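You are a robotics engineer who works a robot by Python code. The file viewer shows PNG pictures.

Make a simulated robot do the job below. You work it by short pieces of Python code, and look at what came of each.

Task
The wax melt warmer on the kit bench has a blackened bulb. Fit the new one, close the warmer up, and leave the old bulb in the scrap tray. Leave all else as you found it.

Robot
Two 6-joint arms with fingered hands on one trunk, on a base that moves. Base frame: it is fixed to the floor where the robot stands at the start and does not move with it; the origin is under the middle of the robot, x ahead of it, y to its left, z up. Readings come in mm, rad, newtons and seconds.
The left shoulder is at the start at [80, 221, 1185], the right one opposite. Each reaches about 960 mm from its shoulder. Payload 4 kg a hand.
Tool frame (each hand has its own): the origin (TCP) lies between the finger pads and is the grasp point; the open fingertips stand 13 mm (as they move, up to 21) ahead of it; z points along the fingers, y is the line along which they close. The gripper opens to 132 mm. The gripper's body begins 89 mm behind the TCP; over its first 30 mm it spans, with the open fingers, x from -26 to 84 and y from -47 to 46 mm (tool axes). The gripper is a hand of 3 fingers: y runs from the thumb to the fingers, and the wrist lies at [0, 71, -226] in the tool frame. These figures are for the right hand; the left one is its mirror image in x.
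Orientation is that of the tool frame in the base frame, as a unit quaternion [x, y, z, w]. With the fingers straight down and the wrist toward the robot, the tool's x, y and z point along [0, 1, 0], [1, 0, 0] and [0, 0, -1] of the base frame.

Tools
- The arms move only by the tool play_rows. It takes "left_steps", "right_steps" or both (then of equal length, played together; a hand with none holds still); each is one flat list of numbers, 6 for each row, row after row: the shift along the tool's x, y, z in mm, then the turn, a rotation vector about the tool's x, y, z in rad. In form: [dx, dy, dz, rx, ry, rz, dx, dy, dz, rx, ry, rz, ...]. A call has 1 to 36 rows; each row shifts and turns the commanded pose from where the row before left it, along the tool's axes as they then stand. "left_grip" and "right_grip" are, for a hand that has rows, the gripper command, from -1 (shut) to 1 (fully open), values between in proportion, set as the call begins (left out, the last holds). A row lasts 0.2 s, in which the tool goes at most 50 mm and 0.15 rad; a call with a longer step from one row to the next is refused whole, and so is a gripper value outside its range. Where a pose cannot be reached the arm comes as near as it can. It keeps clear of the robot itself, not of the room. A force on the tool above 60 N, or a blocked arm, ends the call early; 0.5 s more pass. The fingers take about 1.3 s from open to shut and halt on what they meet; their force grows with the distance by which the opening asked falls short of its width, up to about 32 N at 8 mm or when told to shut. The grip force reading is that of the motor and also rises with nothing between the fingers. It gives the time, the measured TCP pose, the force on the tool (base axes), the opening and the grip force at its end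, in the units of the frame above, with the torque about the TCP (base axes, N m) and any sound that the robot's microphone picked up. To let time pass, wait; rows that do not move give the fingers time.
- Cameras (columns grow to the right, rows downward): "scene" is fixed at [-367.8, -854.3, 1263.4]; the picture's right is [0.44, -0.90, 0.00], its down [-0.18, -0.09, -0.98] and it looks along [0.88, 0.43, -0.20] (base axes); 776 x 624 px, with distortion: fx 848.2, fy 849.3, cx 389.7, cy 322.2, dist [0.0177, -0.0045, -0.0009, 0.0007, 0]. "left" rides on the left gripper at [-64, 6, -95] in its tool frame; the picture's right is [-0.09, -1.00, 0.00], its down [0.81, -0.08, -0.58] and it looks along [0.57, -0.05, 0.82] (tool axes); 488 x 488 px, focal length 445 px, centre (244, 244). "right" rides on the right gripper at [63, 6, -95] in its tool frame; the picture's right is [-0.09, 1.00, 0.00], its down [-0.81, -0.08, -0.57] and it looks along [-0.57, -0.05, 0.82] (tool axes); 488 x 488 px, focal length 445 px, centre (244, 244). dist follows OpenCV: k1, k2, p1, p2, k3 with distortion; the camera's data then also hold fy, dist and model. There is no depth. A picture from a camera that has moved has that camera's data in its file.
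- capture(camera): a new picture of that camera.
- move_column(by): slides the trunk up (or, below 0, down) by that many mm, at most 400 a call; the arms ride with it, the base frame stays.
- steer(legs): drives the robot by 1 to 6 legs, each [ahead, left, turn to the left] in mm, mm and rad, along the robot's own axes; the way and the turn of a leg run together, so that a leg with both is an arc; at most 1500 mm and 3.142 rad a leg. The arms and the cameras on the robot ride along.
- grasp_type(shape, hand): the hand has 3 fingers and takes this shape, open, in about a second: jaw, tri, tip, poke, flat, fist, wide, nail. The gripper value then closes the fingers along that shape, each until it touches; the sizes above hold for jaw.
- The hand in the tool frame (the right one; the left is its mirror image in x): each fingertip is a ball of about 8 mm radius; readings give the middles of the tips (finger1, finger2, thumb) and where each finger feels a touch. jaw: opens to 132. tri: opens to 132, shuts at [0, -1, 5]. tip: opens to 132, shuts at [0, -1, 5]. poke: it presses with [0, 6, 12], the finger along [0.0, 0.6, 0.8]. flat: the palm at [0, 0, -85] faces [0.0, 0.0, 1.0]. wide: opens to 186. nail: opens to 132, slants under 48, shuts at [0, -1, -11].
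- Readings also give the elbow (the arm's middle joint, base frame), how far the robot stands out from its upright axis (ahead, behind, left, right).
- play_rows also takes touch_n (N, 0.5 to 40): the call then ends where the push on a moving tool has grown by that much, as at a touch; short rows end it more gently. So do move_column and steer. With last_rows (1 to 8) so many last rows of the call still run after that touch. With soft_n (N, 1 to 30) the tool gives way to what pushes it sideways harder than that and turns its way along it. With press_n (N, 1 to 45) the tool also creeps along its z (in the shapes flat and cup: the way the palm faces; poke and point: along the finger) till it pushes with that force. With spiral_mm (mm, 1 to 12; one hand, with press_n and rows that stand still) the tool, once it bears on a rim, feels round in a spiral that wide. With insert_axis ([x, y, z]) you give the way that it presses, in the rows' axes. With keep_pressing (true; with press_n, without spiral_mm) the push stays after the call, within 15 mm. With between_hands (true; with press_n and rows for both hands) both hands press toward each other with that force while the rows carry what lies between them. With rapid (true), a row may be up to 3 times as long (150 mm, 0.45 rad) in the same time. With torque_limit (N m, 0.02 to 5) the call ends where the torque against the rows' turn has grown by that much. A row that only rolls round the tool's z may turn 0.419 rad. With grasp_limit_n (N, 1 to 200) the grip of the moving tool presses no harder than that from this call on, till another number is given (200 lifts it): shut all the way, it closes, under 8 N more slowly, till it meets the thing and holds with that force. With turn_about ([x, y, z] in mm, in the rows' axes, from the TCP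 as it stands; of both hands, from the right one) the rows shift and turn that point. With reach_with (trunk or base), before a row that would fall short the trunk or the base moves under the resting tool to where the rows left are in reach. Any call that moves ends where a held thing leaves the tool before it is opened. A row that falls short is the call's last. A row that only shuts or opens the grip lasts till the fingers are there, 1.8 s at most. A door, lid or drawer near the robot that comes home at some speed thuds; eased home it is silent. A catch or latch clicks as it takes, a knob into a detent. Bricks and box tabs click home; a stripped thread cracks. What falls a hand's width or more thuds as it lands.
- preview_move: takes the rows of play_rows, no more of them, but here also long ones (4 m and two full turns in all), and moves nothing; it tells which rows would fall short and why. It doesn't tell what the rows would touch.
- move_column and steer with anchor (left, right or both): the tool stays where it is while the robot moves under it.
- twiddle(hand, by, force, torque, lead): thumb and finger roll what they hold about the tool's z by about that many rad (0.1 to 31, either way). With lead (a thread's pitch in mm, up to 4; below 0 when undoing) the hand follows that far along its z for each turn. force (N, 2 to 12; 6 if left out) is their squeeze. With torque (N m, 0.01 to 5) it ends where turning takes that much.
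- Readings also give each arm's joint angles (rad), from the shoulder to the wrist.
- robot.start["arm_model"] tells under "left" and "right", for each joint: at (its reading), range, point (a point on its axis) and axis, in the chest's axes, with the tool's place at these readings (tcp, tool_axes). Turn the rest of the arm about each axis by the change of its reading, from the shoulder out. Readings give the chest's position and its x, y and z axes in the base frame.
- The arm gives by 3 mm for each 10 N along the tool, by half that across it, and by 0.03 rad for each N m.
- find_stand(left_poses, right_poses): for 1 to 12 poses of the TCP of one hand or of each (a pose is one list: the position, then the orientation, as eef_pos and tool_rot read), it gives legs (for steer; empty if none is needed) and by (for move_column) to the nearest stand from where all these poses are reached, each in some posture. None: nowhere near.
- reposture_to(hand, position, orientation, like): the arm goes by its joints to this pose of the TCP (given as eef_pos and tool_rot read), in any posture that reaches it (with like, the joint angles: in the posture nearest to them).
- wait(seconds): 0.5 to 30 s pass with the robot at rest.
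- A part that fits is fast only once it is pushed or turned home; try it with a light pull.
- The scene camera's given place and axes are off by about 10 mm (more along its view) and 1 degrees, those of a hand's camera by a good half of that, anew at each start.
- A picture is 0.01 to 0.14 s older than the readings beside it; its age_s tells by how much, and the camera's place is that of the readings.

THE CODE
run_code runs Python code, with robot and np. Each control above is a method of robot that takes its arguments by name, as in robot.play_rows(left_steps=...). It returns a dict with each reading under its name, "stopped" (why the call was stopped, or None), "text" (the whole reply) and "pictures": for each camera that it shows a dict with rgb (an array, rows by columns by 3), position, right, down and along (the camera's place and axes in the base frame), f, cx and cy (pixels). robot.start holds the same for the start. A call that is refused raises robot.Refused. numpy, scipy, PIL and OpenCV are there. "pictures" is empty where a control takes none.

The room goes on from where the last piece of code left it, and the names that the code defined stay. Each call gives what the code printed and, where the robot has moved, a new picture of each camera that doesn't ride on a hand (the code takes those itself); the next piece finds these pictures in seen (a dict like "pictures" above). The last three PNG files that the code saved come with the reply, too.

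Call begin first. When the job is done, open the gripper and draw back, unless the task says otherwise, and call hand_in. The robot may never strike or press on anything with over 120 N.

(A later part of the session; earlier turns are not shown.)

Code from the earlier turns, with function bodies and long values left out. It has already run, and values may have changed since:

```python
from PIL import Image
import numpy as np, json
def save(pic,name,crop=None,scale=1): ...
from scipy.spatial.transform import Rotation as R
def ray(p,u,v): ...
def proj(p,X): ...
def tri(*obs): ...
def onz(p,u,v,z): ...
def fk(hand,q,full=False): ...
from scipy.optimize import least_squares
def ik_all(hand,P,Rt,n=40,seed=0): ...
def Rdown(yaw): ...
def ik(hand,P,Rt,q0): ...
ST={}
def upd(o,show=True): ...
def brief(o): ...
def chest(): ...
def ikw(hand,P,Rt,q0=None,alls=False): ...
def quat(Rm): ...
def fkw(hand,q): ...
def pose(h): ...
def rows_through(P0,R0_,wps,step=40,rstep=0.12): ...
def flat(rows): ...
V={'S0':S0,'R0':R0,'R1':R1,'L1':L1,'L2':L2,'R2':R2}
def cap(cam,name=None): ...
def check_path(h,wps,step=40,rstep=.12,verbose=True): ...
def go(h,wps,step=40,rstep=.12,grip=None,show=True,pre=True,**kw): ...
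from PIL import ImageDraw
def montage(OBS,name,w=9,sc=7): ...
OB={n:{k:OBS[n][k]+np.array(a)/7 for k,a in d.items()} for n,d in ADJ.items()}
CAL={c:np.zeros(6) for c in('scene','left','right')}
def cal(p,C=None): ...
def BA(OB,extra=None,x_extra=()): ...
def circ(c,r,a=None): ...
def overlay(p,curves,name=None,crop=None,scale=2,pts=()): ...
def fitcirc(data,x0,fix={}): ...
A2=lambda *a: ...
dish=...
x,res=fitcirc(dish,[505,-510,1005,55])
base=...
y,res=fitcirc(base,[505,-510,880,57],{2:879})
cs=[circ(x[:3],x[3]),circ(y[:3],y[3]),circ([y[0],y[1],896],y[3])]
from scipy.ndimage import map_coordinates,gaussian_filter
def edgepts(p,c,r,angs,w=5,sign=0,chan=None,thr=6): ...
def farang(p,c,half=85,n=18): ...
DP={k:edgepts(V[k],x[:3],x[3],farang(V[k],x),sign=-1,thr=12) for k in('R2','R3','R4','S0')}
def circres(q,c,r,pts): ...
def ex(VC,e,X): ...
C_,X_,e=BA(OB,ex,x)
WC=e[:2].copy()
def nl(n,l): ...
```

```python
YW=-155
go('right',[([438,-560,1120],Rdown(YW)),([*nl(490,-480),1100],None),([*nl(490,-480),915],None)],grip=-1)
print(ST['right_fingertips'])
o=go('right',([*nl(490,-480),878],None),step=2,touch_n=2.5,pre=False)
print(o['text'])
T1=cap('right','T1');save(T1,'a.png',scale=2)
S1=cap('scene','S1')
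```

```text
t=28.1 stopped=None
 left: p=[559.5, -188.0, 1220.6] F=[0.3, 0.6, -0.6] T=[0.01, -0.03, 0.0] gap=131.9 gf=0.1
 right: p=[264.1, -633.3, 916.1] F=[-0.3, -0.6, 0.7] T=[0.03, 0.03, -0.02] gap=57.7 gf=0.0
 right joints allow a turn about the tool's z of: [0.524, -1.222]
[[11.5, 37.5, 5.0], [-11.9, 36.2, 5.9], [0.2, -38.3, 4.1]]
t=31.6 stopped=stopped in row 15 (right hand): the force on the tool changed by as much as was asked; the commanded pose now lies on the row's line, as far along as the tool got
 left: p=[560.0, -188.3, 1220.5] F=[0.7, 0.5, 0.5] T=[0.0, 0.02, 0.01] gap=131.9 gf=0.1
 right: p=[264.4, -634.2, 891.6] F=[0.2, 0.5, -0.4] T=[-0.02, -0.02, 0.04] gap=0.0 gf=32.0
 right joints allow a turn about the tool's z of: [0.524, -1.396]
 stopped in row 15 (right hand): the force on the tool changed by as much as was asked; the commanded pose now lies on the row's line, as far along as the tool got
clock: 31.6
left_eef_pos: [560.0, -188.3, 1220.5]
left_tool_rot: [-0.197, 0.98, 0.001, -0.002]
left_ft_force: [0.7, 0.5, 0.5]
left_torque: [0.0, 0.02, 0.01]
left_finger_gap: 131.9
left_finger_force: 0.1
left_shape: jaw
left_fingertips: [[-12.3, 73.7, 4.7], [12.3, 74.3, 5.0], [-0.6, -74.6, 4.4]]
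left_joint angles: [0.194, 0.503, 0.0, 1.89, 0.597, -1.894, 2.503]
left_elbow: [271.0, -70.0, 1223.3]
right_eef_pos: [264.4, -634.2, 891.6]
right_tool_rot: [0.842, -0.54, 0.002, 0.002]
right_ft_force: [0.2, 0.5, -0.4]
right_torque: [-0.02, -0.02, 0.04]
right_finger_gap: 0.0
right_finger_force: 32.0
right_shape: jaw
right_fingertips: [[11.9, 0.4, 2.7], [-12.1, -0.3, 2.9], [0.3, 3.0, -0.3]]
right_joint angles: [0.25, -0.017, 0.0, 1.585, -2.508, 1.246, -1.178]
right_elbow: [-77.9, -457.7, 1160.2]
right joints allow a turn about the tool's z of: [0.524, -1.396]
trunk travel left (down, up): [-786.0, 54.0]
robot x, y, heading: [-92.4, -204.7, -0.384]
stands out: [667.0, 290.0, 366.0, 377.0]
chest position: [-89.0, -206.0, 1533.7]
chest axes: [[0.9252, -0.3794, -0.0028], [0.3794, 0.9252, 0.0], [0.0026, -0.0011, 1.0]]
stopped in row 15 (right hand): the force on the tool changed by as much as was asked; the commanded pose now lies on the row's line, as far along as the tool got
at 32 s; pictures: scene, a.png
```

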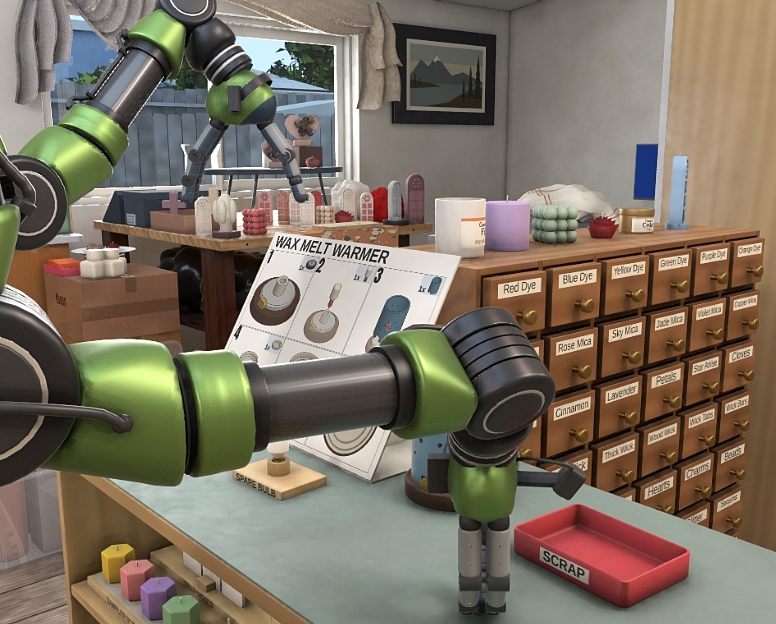

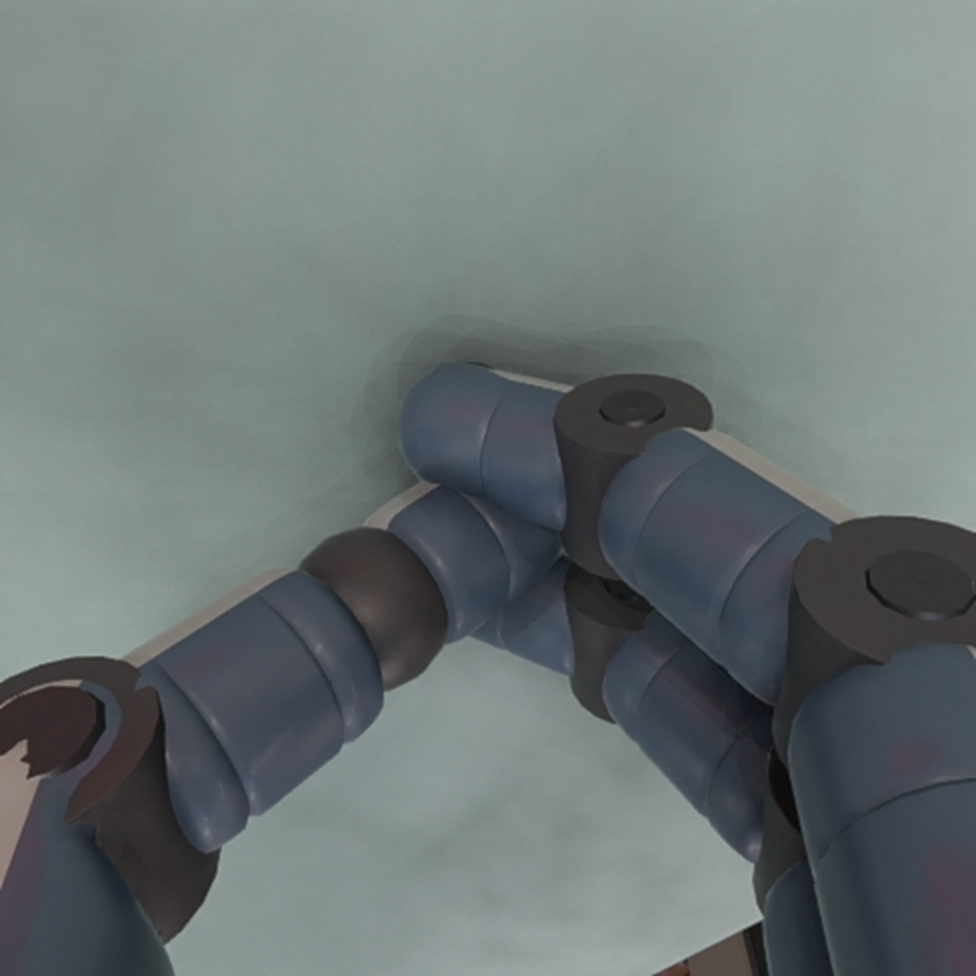

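```python
def gcmd(gap): return float(np.clip(gap/132*2-1,-1,1))
def still(h,n=3,grip=None,show=True,**kw):
    a={h+'_steps':[0.]*(6*n)}
    if grip is not None: a[h+'_grip']=grip
    o=upd(robot.play_rows(**a,**kw),False)
    if show or o['stopped']: brief(o)
    return o
def rel(h,d,**kw):
    P,Rc=pose(h);return go(h,(P+np.array(d,float),Rc),**kw)
rel('right',[0,0,12],show=False)
still('right',4,grip=gcmd(24));print(ST['right_fingertips'])
T2=cap('right','T2')
o=rel('right',[0,0,-20],step=1,touch_n=4,pre=False);print(ST['right_fingertips'])
o=upd(robot.wait(seconds=.6))
overlay(T2,[],'a.png',pts=[T2['tool'][0]+T2['tool'][1]@np.array(t) for t in ST['right_fingertips']])
```

```text
t=33.9 stopped=None
 left: p=[559.3, -188.0, 1220.4] F=[-0.2, 0.3, -0.7] T=[0.03, -0.01, 0.05] gap=131.9 gf=0.1
 right: p=[264.4, -633.1, 903.2] F=[0.1, 0.3, 0.2] T=[0.02, -0.02, -0.02] gap=24.3 gf=0.1
 left_mean force: [-0.04, -0.09, 0.0]
 right_mean force: [0.07, -0.1, -0.11]
 right joints allow a turn about the tool's z of: [0.524, -1.222]
[[12.9, 20.0, 4.4], [-11.5, 20.2, 4.9], [-0.1, -20.9, 4.0]]
t=37.1 stopped=stopped in row 13 (right hand): the force on the tool changed by as much as was asked; the commanded pose now lies on the row's line, as far along as the tool got
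 left: p=[559.5, -188.1, 1220.3] F=[-0.4, 0.4, -0.5] T=[0.03, 0.01, 0.0] gap=131.9 gf=0.1
 right: p=[263.6, -633.0, 894.6] F=[0.1, -0.8, 0.2] T=[-0.01, 0.02, 0.01] gap=24.7 gf=0.1
 right joints allow a turn about the tool's z of: [0.524, -1.222]
 stopped in row 13 (right hand): the force on the tool changed by as much as was asked; the commanded pose now lies on the row's line, as far along as the tool got
[[12.9, 20.0, 4.4], [-11.5, 20.2, 4.9], [-0.1, -20.9, 4.0]]
t=37.7 stopped=None
 left: p=[559.3, -188.0, 1220.3] F=[-0.2, 0.1, 0.6] T=[-0.01, 0.0, 0.01] gap=131.9 gf=0.0
 right: p=[263.4, -632.9, 894.7] F=[-1.5, 0.5, 0.1] T=[-0.01, -0.01, 0.03] gap=24.7 gf=0.2
 left_mean force: [0.01, -0.26, -0.19]
 right_mean force: [-0.43, 0.31, 0.12]
at 38 s; pictures: scene, a.png
```

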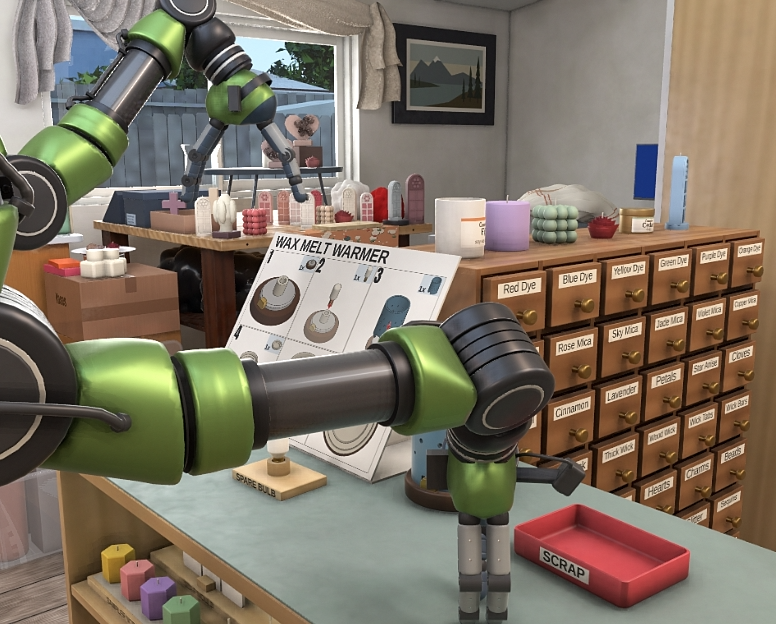

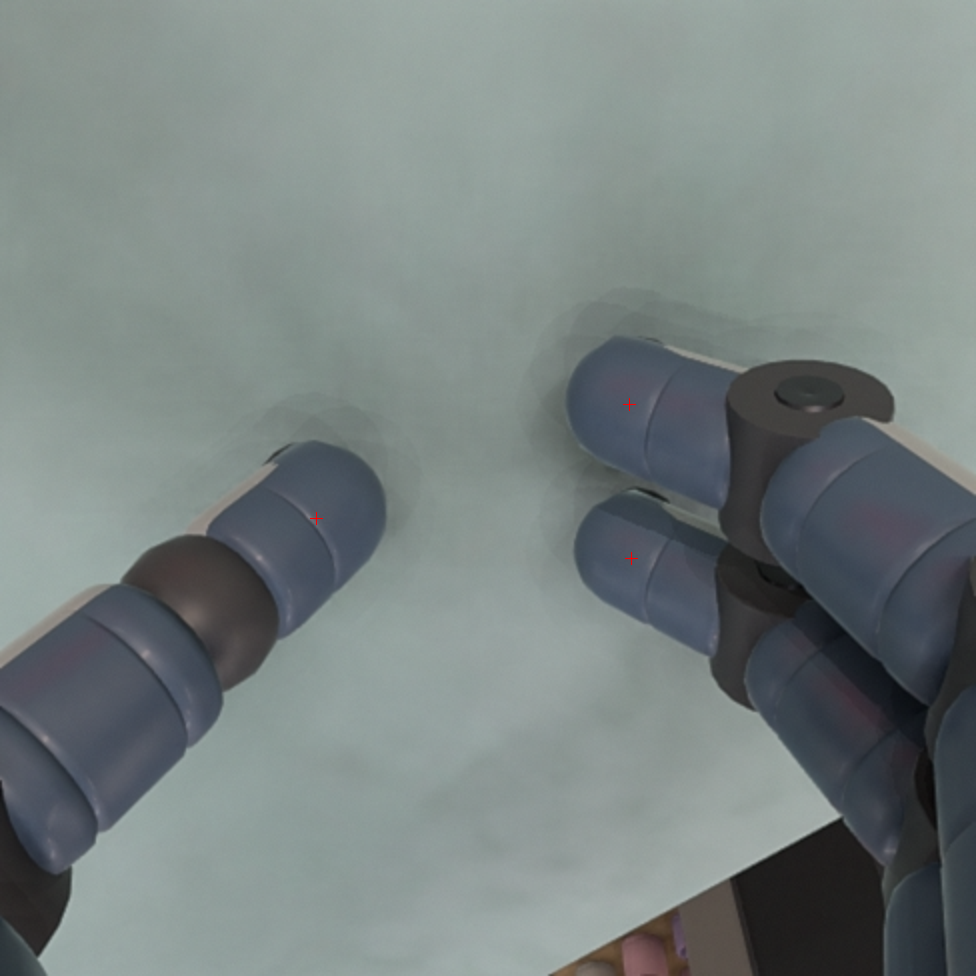

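```python
rel('right',[0,0,60],show=False)
P,_=pose('right')
go('right',[([P[0],P[1],1070],Rdown(YW)),([*WC,1070],None)],grip=1,show=False)
def settle(h,Pt,Rt,n=2,tol=.5):
    for i in range(n):
        P,Rc=pose(h)
        if np.linalg.norm(P-Pt)<tol and R.from_matrix(Rc.T@Rt).magnitude()<.005: break
        go(h,(Pt,Rt),show=False,pre=False)
    P,Rc=pose(h);print('at',P,'err',(P-Pt).round(1),R.from_matrix(Rc@Rt.T).as_rotvec())
go('right',([*WC,1040],Rdown(YW)),step=10,show=False)
settle('right',np.array([*WC,1040]),Rdown(YW))
D1=cap('right','D1');S2=cap('scene','S2')
cs=[circ([*WC,1019.4],54.7)]
overlay(D1,cs,'a.png');overlay(S2,cs,'b.png',(340,230,580,520),3.5)
```

```text
at [ 501.3 -517.4 1040.3] err [-0.2 -0.9  0.3] [-0.002 -0.011  0.001]
at 45 s; pictures: scene, a.png, b.png
```

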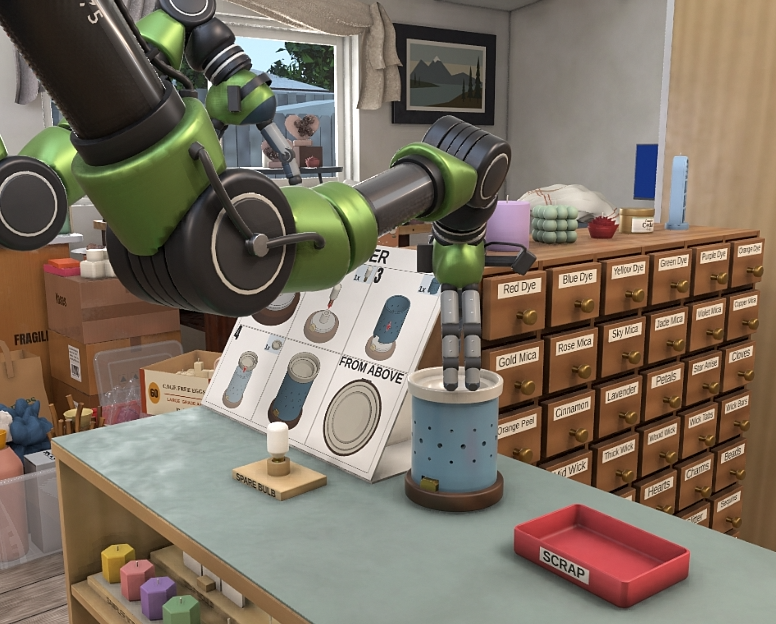

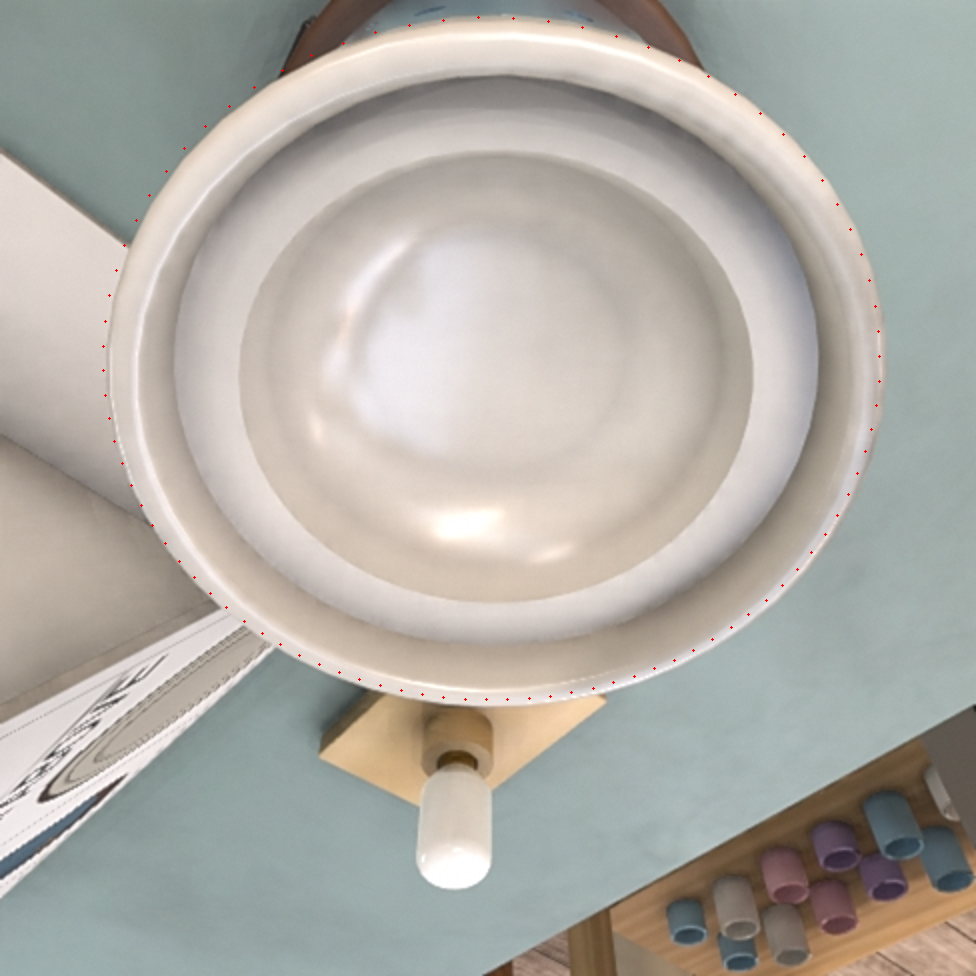

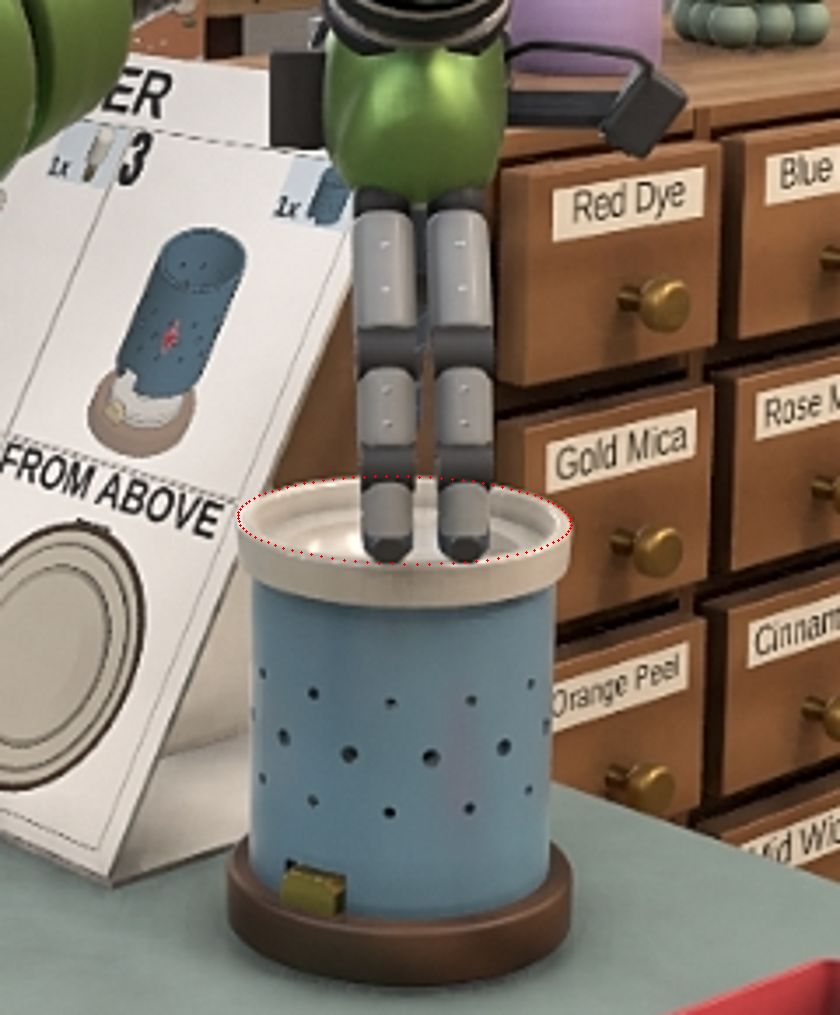

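```python
DP['D1']=edgepts(D1,[*WC,1019.4],54.7,farang(D1,WC,half=80,n=24),w=7,thr=8)
tipsT2=[T2['tool'][0]+T2['tool'][1]@np.array(t) for t in [[12.9,20.0,4.4],[-11.5,20.2,4.9],[-0.1,-20.9,4.0]]]
# ball outlines (2x px) of finger1, finger2, thumb
balls=[A2((567,400),(580,362),(613,338),(578,440)),A2((574,550),(588,512),(584,582)),A2((386,510),(372,467),(330,442),(376,550))]
def ballres(q,X,pts,rad):
    out=[]
    for u in pts:
        o,d=ray(q,*u);w=X-o;out.append(np.linalg.norm(w-d*(w@d))-rad)
    return out
def ex(VC,e,X):
    a=np.concatenate([circres(VC[k],e[:3],e[3],DP[k])/(1.5 if k=='D1' else .7) for k in DP])
    b=np.concatenate([ballres(VC['T2'],t,p_,e[4]) for t,p_ in zip(tipsT2,balls)])/.5
    return np.r_[a,b,(X['benchFL'][2]-879.5)/1.5,(X['benchFR'][2]-879.5)/2]
C_,X_,e=BA(OB,ex,np.r_[e[:4],8]);print(e)
for k in DP: print(k,circres(cal(V[k],C_),e[:3],e[3],DP[k]).round(1))
print([np.round(ballres(cal(T2,C_),t,p_,e[4]),1) for t,p_ in zip(tipsT2,balls)])
```

```text
scene [  5.591 -10.05  -24.219   0.009  -0.003  -0.003] sd [3.818 6.007 3.051 0.006 0.004 0.002]
left [  2.72   -2.964 -17.018   0.008  -0.006  -0.001] sd [2.382 2.004 2.186 0.004 0.004 0.003]
right [-0.307 -6.256 -0.126 -0.001  0.001 -0.001] sd [0.229 0.319 0.854 0.001 0.001 0.001]
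bBL [ 491.5 -273.3  891.6] {'R1': 0.4, 'L1': 0.2, 'L2': 0.3, 'R2': 0.5, 'R3': 0.3, 'R4': 0.4}
bBR [ 458.3 -367.9  891.1] {'R1': 0.2, 'L1': 0.1, 'L2': 0.1, 'R2': 0.3, 'R3': 0.5, 'R4': 0.6, 'S0': 0.2}
bFR [ 392.5 -344.6  890.8] {'R1': 0.4, 'L1': 0.1, 'L2': 0.9, 'R2': 0.3, 'R3': 0.3, 'R4': 0.5, 'S0': 0.4}
bFL [ 425.3 -250.3  891.1] {'R1': 0.2, 'L1': 0.4, 'L2': 0.2, 'R2': 0.6, 'S0': 0.6}
benchFL [435.2  71.  879.7] {'R1': 1.1, 'L1': 0.8, 'R2': 0.5, 'S0': 0.1}
benchFR [  60.5 -817.7  878.5] {'R0': 0.2, 'L2': 0.3}
cardFR [ 481.2 -416.3  885.1] {'L1': 0.5, 'L2': 0.6, 'S0': 0.3}
cab [  15.8 1250.1   -2.2] {'R1': 1.0, 'R2': 0.1, 'R3': 0.3, 'R4': 0.8}
cab2 [-225.  1356.2   -8. ] {'R1': 1.0, 'R2': 0.4, 'R3': 0.9, 'R4': 0.8}
[ 501.595 -516.874 1022.991   54.163    8.273]
R2 [ 0.1  0.2  0.2  0.2  0.1  0.1 -0.2 -0.1 -0.2 -0.4 -0.3 -0.1 -0.1  0.   0.2  0.3]
R3 [ 0.   0.1 -0.1  0.1  0.2  0.1  0.1  0.2]
R4 [-0.3 -0.4 -0.5 -0.5 -0.7 -0.6 -0.8 -0.7 -0.5 -0.5 -0.2 -0.1]
S0 [ 0.4 -0.2 -0.3 -0.1 -0.   0.1  0.1  0.   0.2  0.1  0.1 -0.1  0.1 -0.  -0.1 -0.3  1.1]
D1 [ 0.4  0.4  0.7  1.   1.   1.1  1.2  1.3  1.2  1.3  1.4  1.1  0.7  0.4  0.9  0.8  0.6  0.4  0.2  0.2 -0.2 -0.7 -1.1]
[array([-0.3, -0.4, -0.5,  0.1]), array([-0.1, -0. , -0.1]), array([-0. ,  0.3,  0.9,  0.4])]
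at 45 s; pictures: none, as the robot has not moved
```

```python
CAL.update(C_);WC=np.array([501.6,-516.6])
o=go('right',([*WC,1018.5],Rdown(YW)),step=4,touch_n=4,pre=False)
still('right',3,grip=gcmd(118),show=False)
o=still('right',1,grip=-1,grasp_limit_n=10)
o=still('right',4)
print(o['right_fingertips'],o['right_tool_rot'])
D2=cap('right','D2');S3=cap('scene')
save(D2,'a.png',scale=2);save(S3,'b.png',(340,230,580,520),3.5)
```

```text
t=46.2 stopped=None
 left: p=[560.5, -187.4, 1220.5] F=[0.0, 0.4, 0.0] T=[0.0, 0.01, 0.02] gap=131.9 gf=0.0
 right: p=[502.8, -516.4, 1018.2] F=[0.3, -0.3, 0.4] T=[0.02, 0.03, 0.01] gap=130.8 gf=0.2
 right joints allow a turn about the tool's z of: [0.175, -1.745]
t=48.6 stopped=None
 left: p=[560.5, -187.3, 1220.5] F=[0.0, -0.9, -0.8] T=[0.02, -0.01, 0.03] gap=131.9 gf=0.1
 right: p=[502.9, -516.3, 1018.0] F=[0.4, -0.6, -0.4] T=[-0.04, 0.02, 0.06] gap=101.1 gf=10.1
 left_mean force: [-0.09, -0.06, 0.25]
 right_mean force: [-0.06, 0.18, -0.23]
 right_touch: [[10.9, 53.1, 4.2], [-8.7, 54.4, 3.8], [1.5, -52.6, -1.1]]
 right joints allow a turn about the tool's z of: [0.175, -1.745]
t=49.6 stopped=None
 left: p=[560.6, -187.4, 1220.4] F=[-0.4, -0.2, -0.3] T=[-0.02, 0.03, 0.0] gap=131.9 gf=0.0
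 right: p=[502.9, -516.4, 1017.9] F=[-0.4, 0.0, 0.7] T=[-0.03, 0.0, 0.04] gap=99.6 gf=9.8
 left_mean force: [-0.18, 0.21, 0.01]
 right_mean force: [-0.04, -0.08, 0.03]
 right_touch: [[11.6, 52.4, 5.3], [-9.0, 55.7, 3.9], [0.8, -52.1, -1.5]]
 right joints allow a turn about the tool's z of: [0.175, -1.745]
[[11.9, 57.9, 5.0], [-12.0, 59.5, 5.0], [-0.4, -58.7, 3.5]] [0.843, -0.537, -0.002, 0.001]
at 50 s; pictures: scene, a.png, b.png
```

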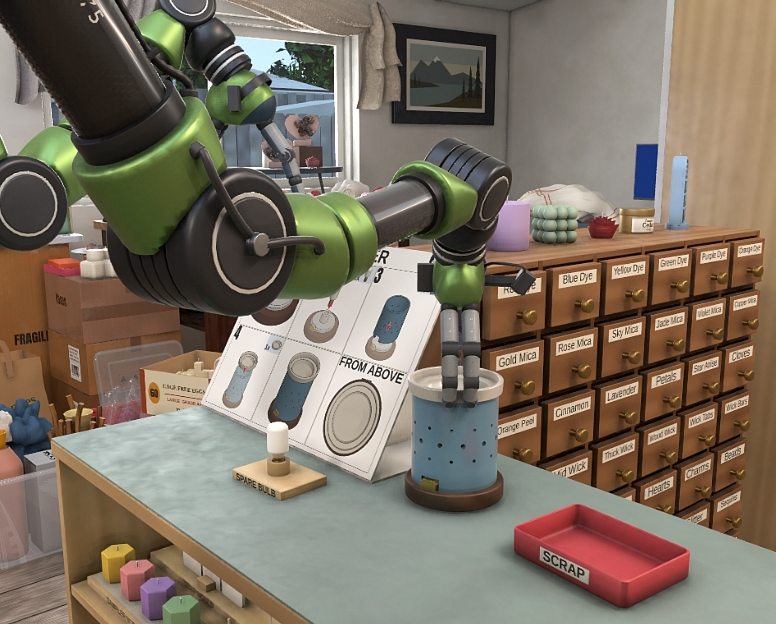

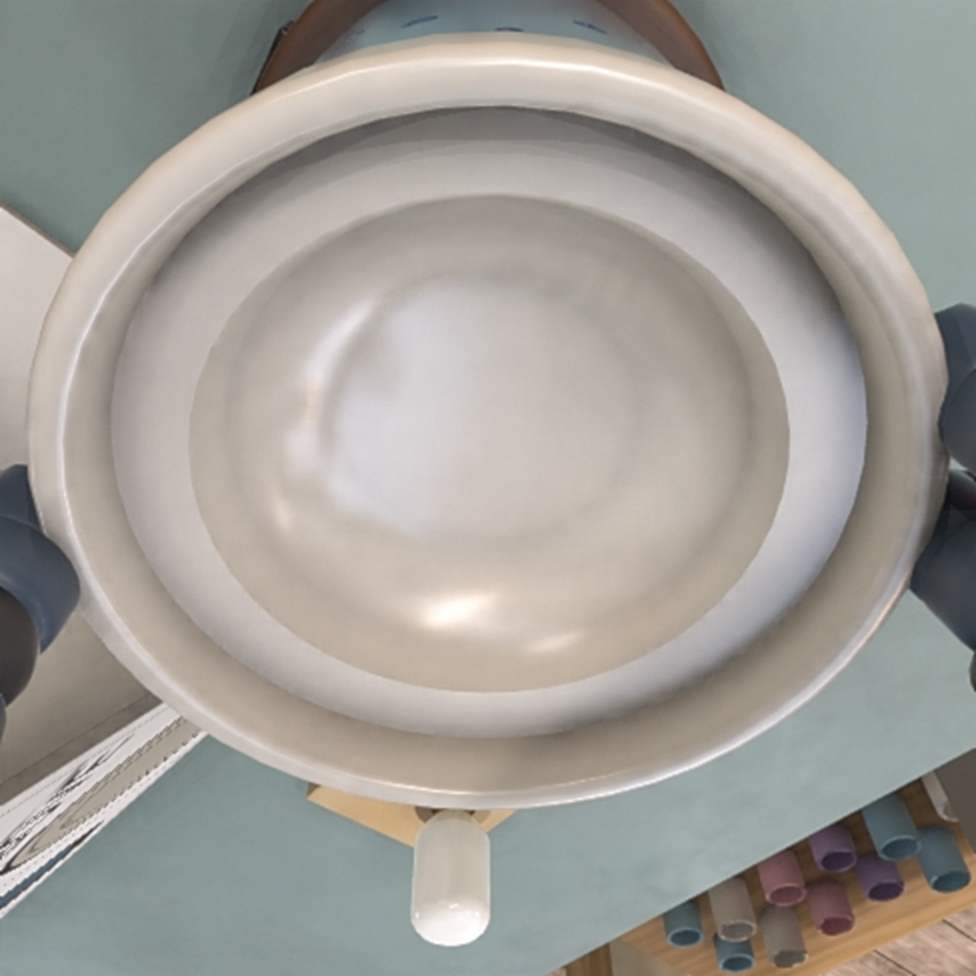

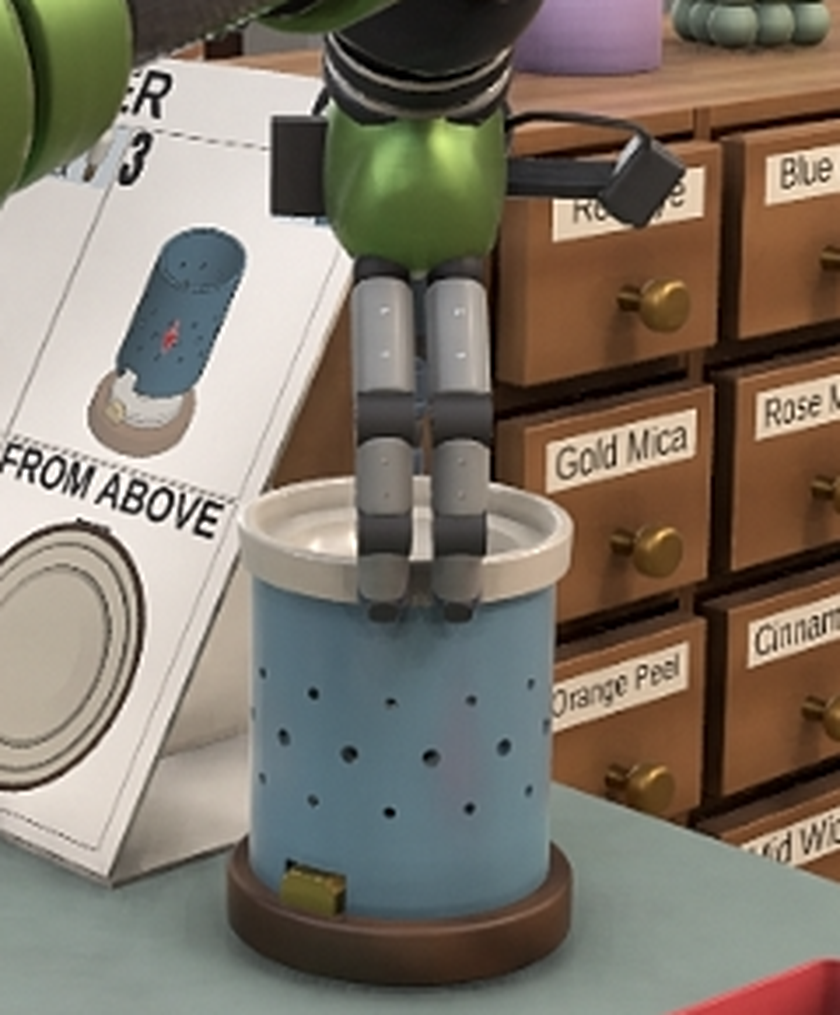

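```python
G_dish=pose('right')
o=rel('right',[0,0,12],step=2,touch_n=8,pre=False)
o=still('right',4)
S4=cap('scene');save(S4,'a.png',(340,230,580,520),3.5)
if not o['stopped'] and o['right_mean force'][2]>-5:
    o=rel('right',[0,0,35],step=5,pre=False);o=still('right',4)
D3=cap('right','D3');S5=cap('scene');save(D3,'b.png',scale=2);save(S5,'c.png',(340,230,580,520),3.5)
```

```text
t=51.4 stopped=None
 left: p=[560.6, -187.4, 1220.4] F=[-0.3, 0.3, -0.4] T=[-0.05, -0.02, -0.01] gap=131.9 gf=0.1
 right: p=[504.0, -515.2, 1030.5] F=[0.6, 0.7, 0.3] T=[0.0, 0.0, 0.0] gap=99.6 gf=9.9
 right_touch: [[10.6, 51.6, 5.3], [-9.1, 55.3, 3.7], [0.6, -52.1, -0.5]]
 right joints allow a turn about the tool's z of: [0.175, -1.92]
t=52.2 stopped=None
 left: p=[560.6, -187.4, 1220.4] F=[0.3, 1.9, 0.0] T=[0.0, 0.05, -0.02] gap=131.9 gf=0.0
 right: p=[503.8, -515.2, 1030.5] F=[0.7, -0.5, -1.1] T=[0.01, -0.01, 0.02] gap=99.6 gf=10.5
 left_mean force: [-0.04, 0.05, 0.2]
 right_mean force: [0.24, -0.02, -1.17]
 right_touch: [[11.3, 53.5, 4.6], [-8.1, 55.2, 2.9], [0.8, -51.9, -1.3]]
 right joints allow a turn about the tool's z of: [0.175, -1.92]
t=54.2 stopped=None
 left: p=[560.6, -187.4, 1220.4] F=[0.2, -0.6, -0.3] T=[-0.02, 0.01, 0.0] gap=131.9 gf=0.1
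 right: p=[501.8, -516.6, 1066.2] F=[-0.6, -0.6, -1.6] T=[0.0, 0.02, -0.01] gap=99.6 gf=10.1
 right_touch: [[10.8, 52.8, 4.5], [-9.3, 55.0, 4.5], [1.6, -52.1, -1.4]]
 right joints allow a turn about the tool's z of: [0.175, -1.571]
t=55.0 stopped=None
 left: p=[560.6, -187.4, 1220.4] F=[0.5, -0.2, 0.4] T=[0.02, 0.02, 0.01] gap=131.9 gf=0.2
 right: p=[501.8, -516.5, 1066.2] F=[0.0, -0.5, -1.2] T=[-0.03, 0.03, 0.0] gap=99.6 gf=10.2
 left_mean force: [-0.07, 0.1, 0.13]
 right_mean force: [-0.11, 0.17, -1.48]
 right_touch: [[10.9, 53.0, 5.0], [-8.4, 55.1, 4.0], [1.1, -52.5, -1.6]]
 right joints allow a turn about the tool's z of: [0.175, -1.571]
at 55 s; pictures: scene, a.png, b.png, c.png
```

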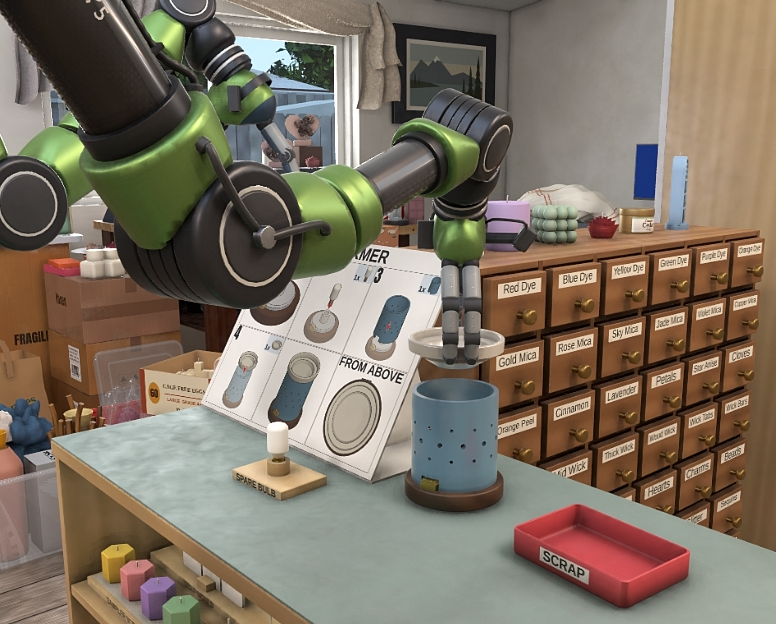

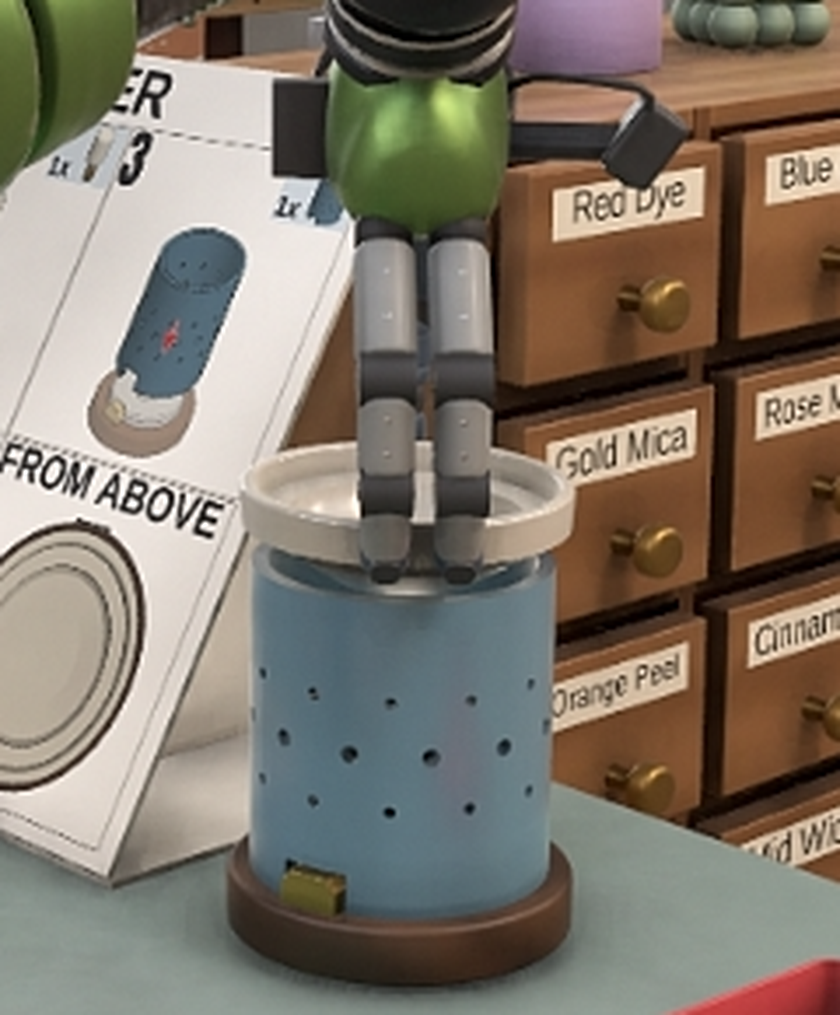

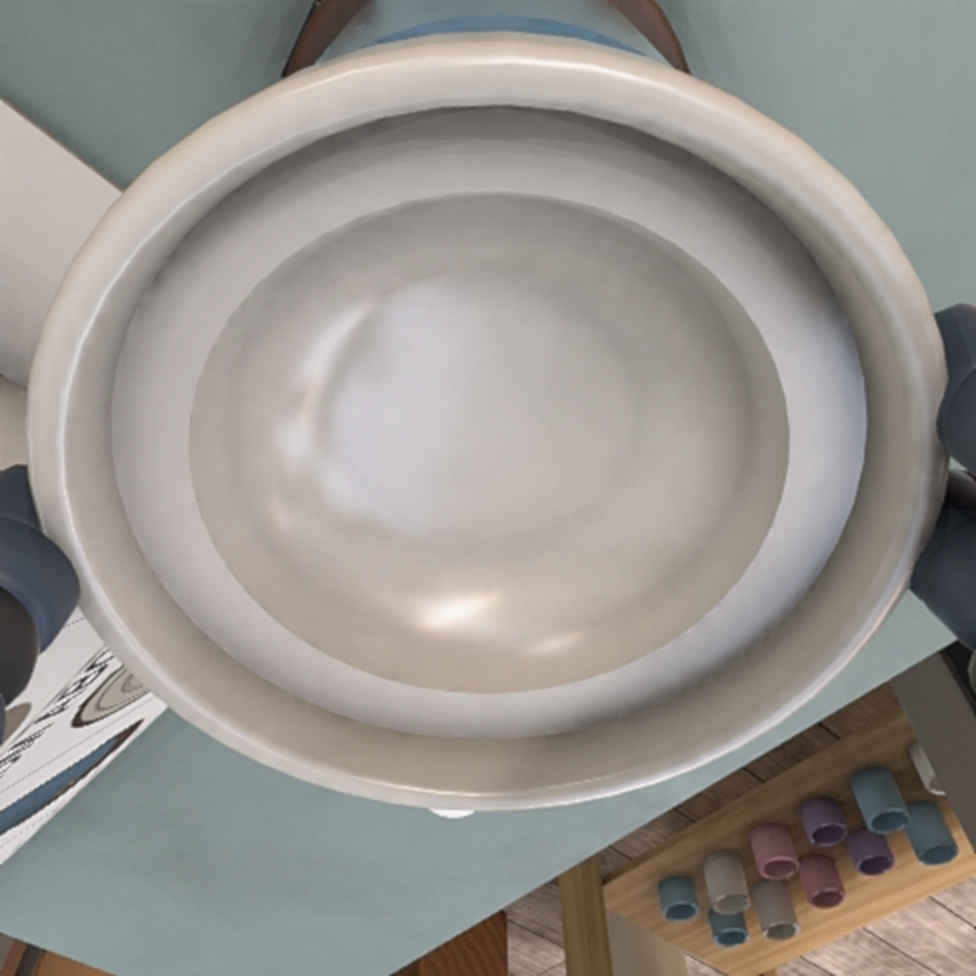

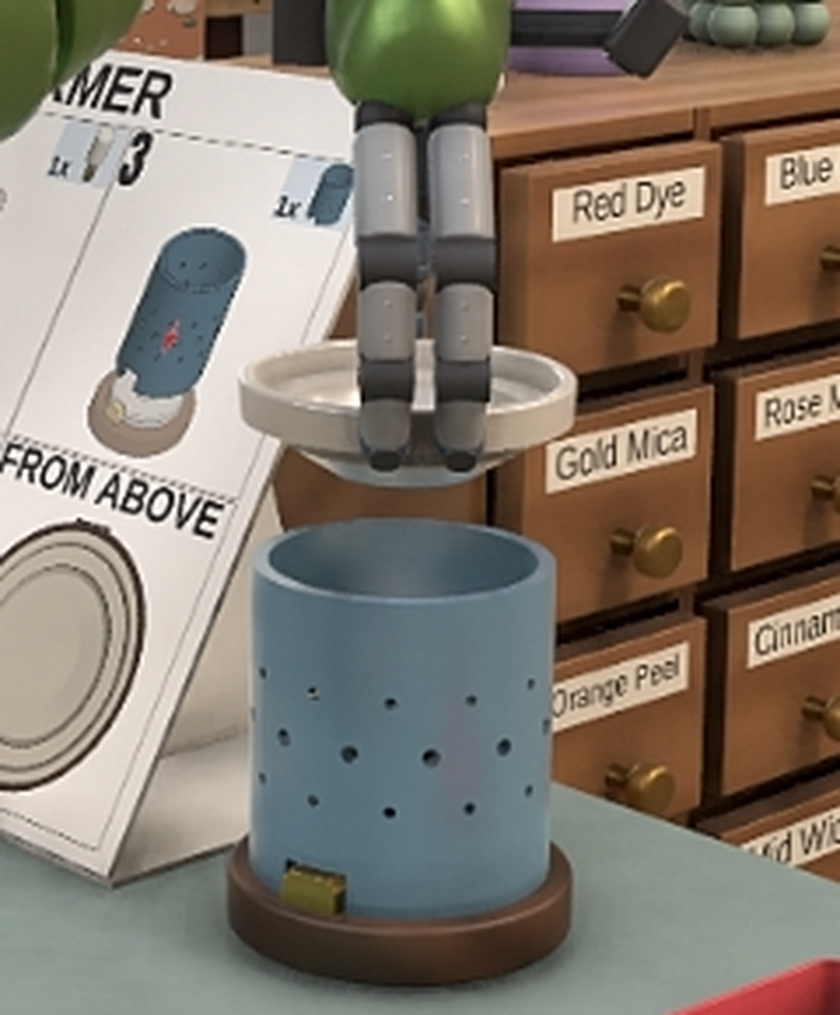

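```python
DS=nl(490,-615)
go('right',[([*nl(560,-400),1066],Rdown(YW)),([*DS,1040],None),([*DS,925],None)],step=20)
o=go('right',([*DS,892],Rdown(YW)),step=1.5,touch_n=2.5,pre=False)
o=still('right',4)
D4=cap('right','D4');S6=cap('scene');save(D4,'b.png',scale=2)
```

```text
t=61.4 stopped=None
 left: p=[559.8, -188.4, 1221.1] F=[-0.1, 0.0, -1.1] T=[0.01, -0.02, 0.0] gap=131.9 gf=0.1
 right: p=[213.5, -757.7, 924.6] F=[-0.2, -1.1, -1.2] T=[-0.02, 0.02, 0.02] gap=98.7 gf=9.6
 right_touch: [[11.0, 53.0, 4.0], [-8.9, 55.1, 4.0], [1.2, -51.5, -1.1]]
 right joints allow a turn about the tool's z of: [0.873, -0.873]
t=64.5 stopped=stopped in row 13 (right hand): the force on the tool changed by as much as was asked; the commanded pose now lies on the row's line, as far along as the tool got
 left: p=[559.9, -188.3, 1220.9] F=[0.2, 0.1, 0.5] T=[-0.01, 0.02, 0.0] gap=131.9 gf=0.1
 right: p=[212.4, -757.7, 908.1] F=[0.9, 1.4, -1.0] T=[-0.01, 0.03, 0.03] gap=98.1 gf=10.0
 right_touch: [[11.2, 52.4, 3.3], [-9.4, 54.7, 3.8], [2.2, -52.4, -1.3]]
 right joints allow a turn about the tool's z of: [0.873, -1.047]
 stopped in row 13 (right hand): the force on the tool changed by as much as was asked; the commanded pose now lies on the row's line, as far along as the tool got
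t=65.4 stopped=None
 left: p=[559.9, -188.3, 1221.2] F=[0.0, -0.4, 0.4] T=[0.0, 0.03, 0.0] gap=131.9 gf=0.1
 right: p=[212.2, -757.7, 908.2] F=[-0.1, -0.6, -0.1] T=[0.01, -0.01, 0.0] gap=98.1 gf=10.0
 left_mean force: [0.0, -0.17, -0.45]
 right_mean force: [0.32, 0.0, -0.15]
 right_touch: [[10.2, 53.2, 3.1], [-9.4, 54.8, 3.4], [1.1, -52.6, -0.7]]
 right joints allow a turn about the tool's z of: [0.873, -1.047]
at 65 s; pictures: scene, b.png
```

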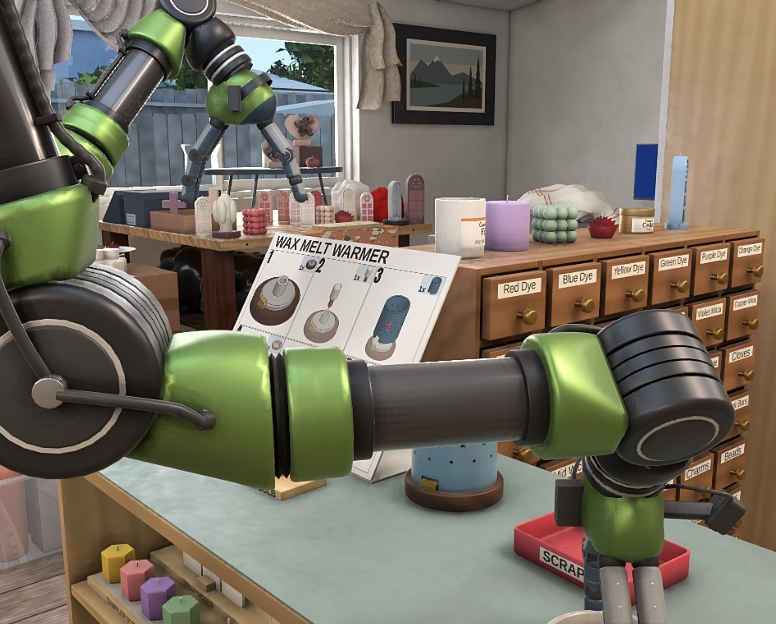

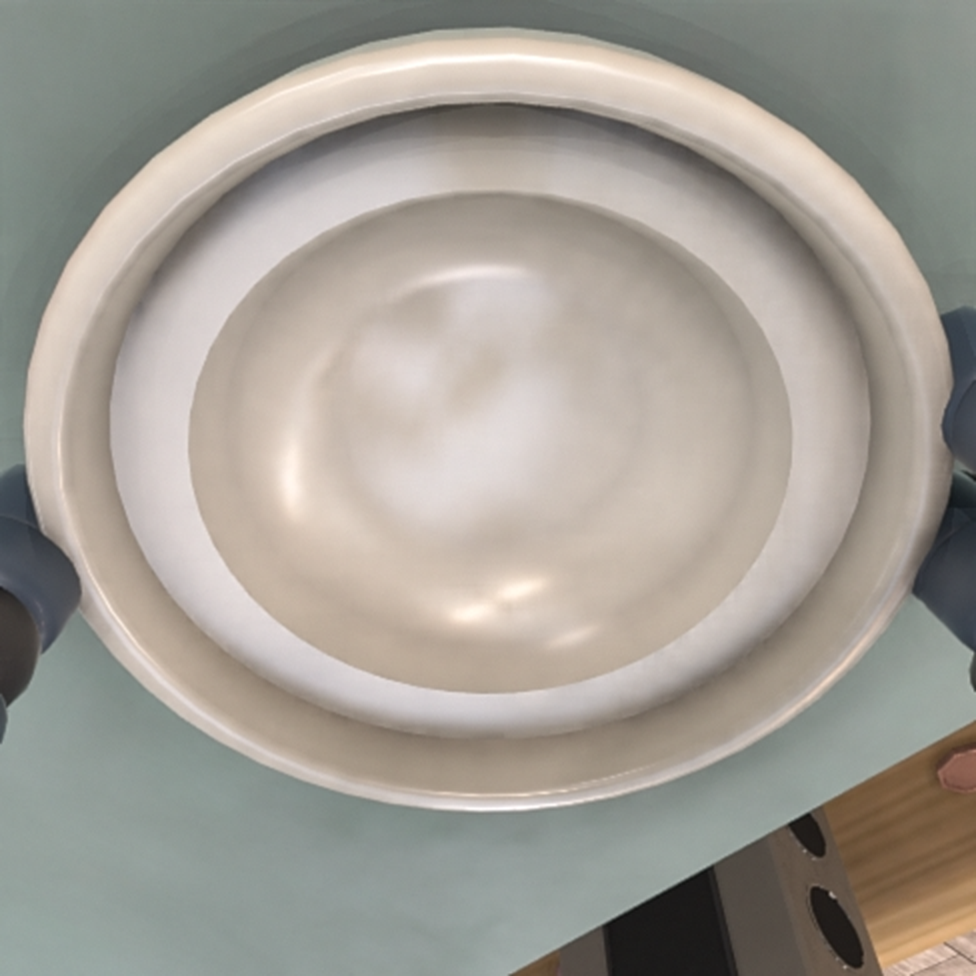

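```python
P_dish=pose('right')
still('right',3,grip=gcmd(112),show=False)
still('right',3,grip=1)
rel('right',[0,0,30],step=8,show=False)
D5=cap('right','D5');save(D5,'a.png')
go('right',[([*DS,1060],Rdown(YW)),([*(WC+[-25,45]),1085],None)],show=False)
H1=cap('right','H1');save(H1,'b.png',scale=2)
go('right',([*WC,1045],Rdown(YW)),step=15)
H2=cap('right','H2');save(H2,'c.png',scale=2)
```

```text
t=68.0 stopped=None
 left: p=[559.8, -188.3, 1221.2] F=[0.8, -0.9, 0.7] T=[-0.03, -0.04, 0.0] gap=131.9 gf=0.0
 right: p=[212.2, -757.8, 908.2] F=[0.3, 0.3, 0.7] T=[0.04, 0.01, -0.01] gap=131.1 gf=0.1
 left_mean force: [0.0, 0.2, -0.01]
 right_mean force: [0.08, -0.21, 0.04]
 right joints allow a turn about the tool's z of: [0.873, -1.047]
t=74.2 stopped=None
 left: p=[560.2, -187.7, 1221.0] F=[-1.0, 0.3, -0.1] T=[0.02, -0.02, 0.0] gap=131.9 gf=0.0
 right: p=[502.7, -518.1, 1045.0] F=[0.4, -0.8, 0.1] T=[0.02, 0.0, 0.0] gap=131.1 gf=0.2
 right joints allow a turn about the tool's z of: [0.175, -2.094]
at 74 s; pictures: scene, a.png, b.png, c.png
```

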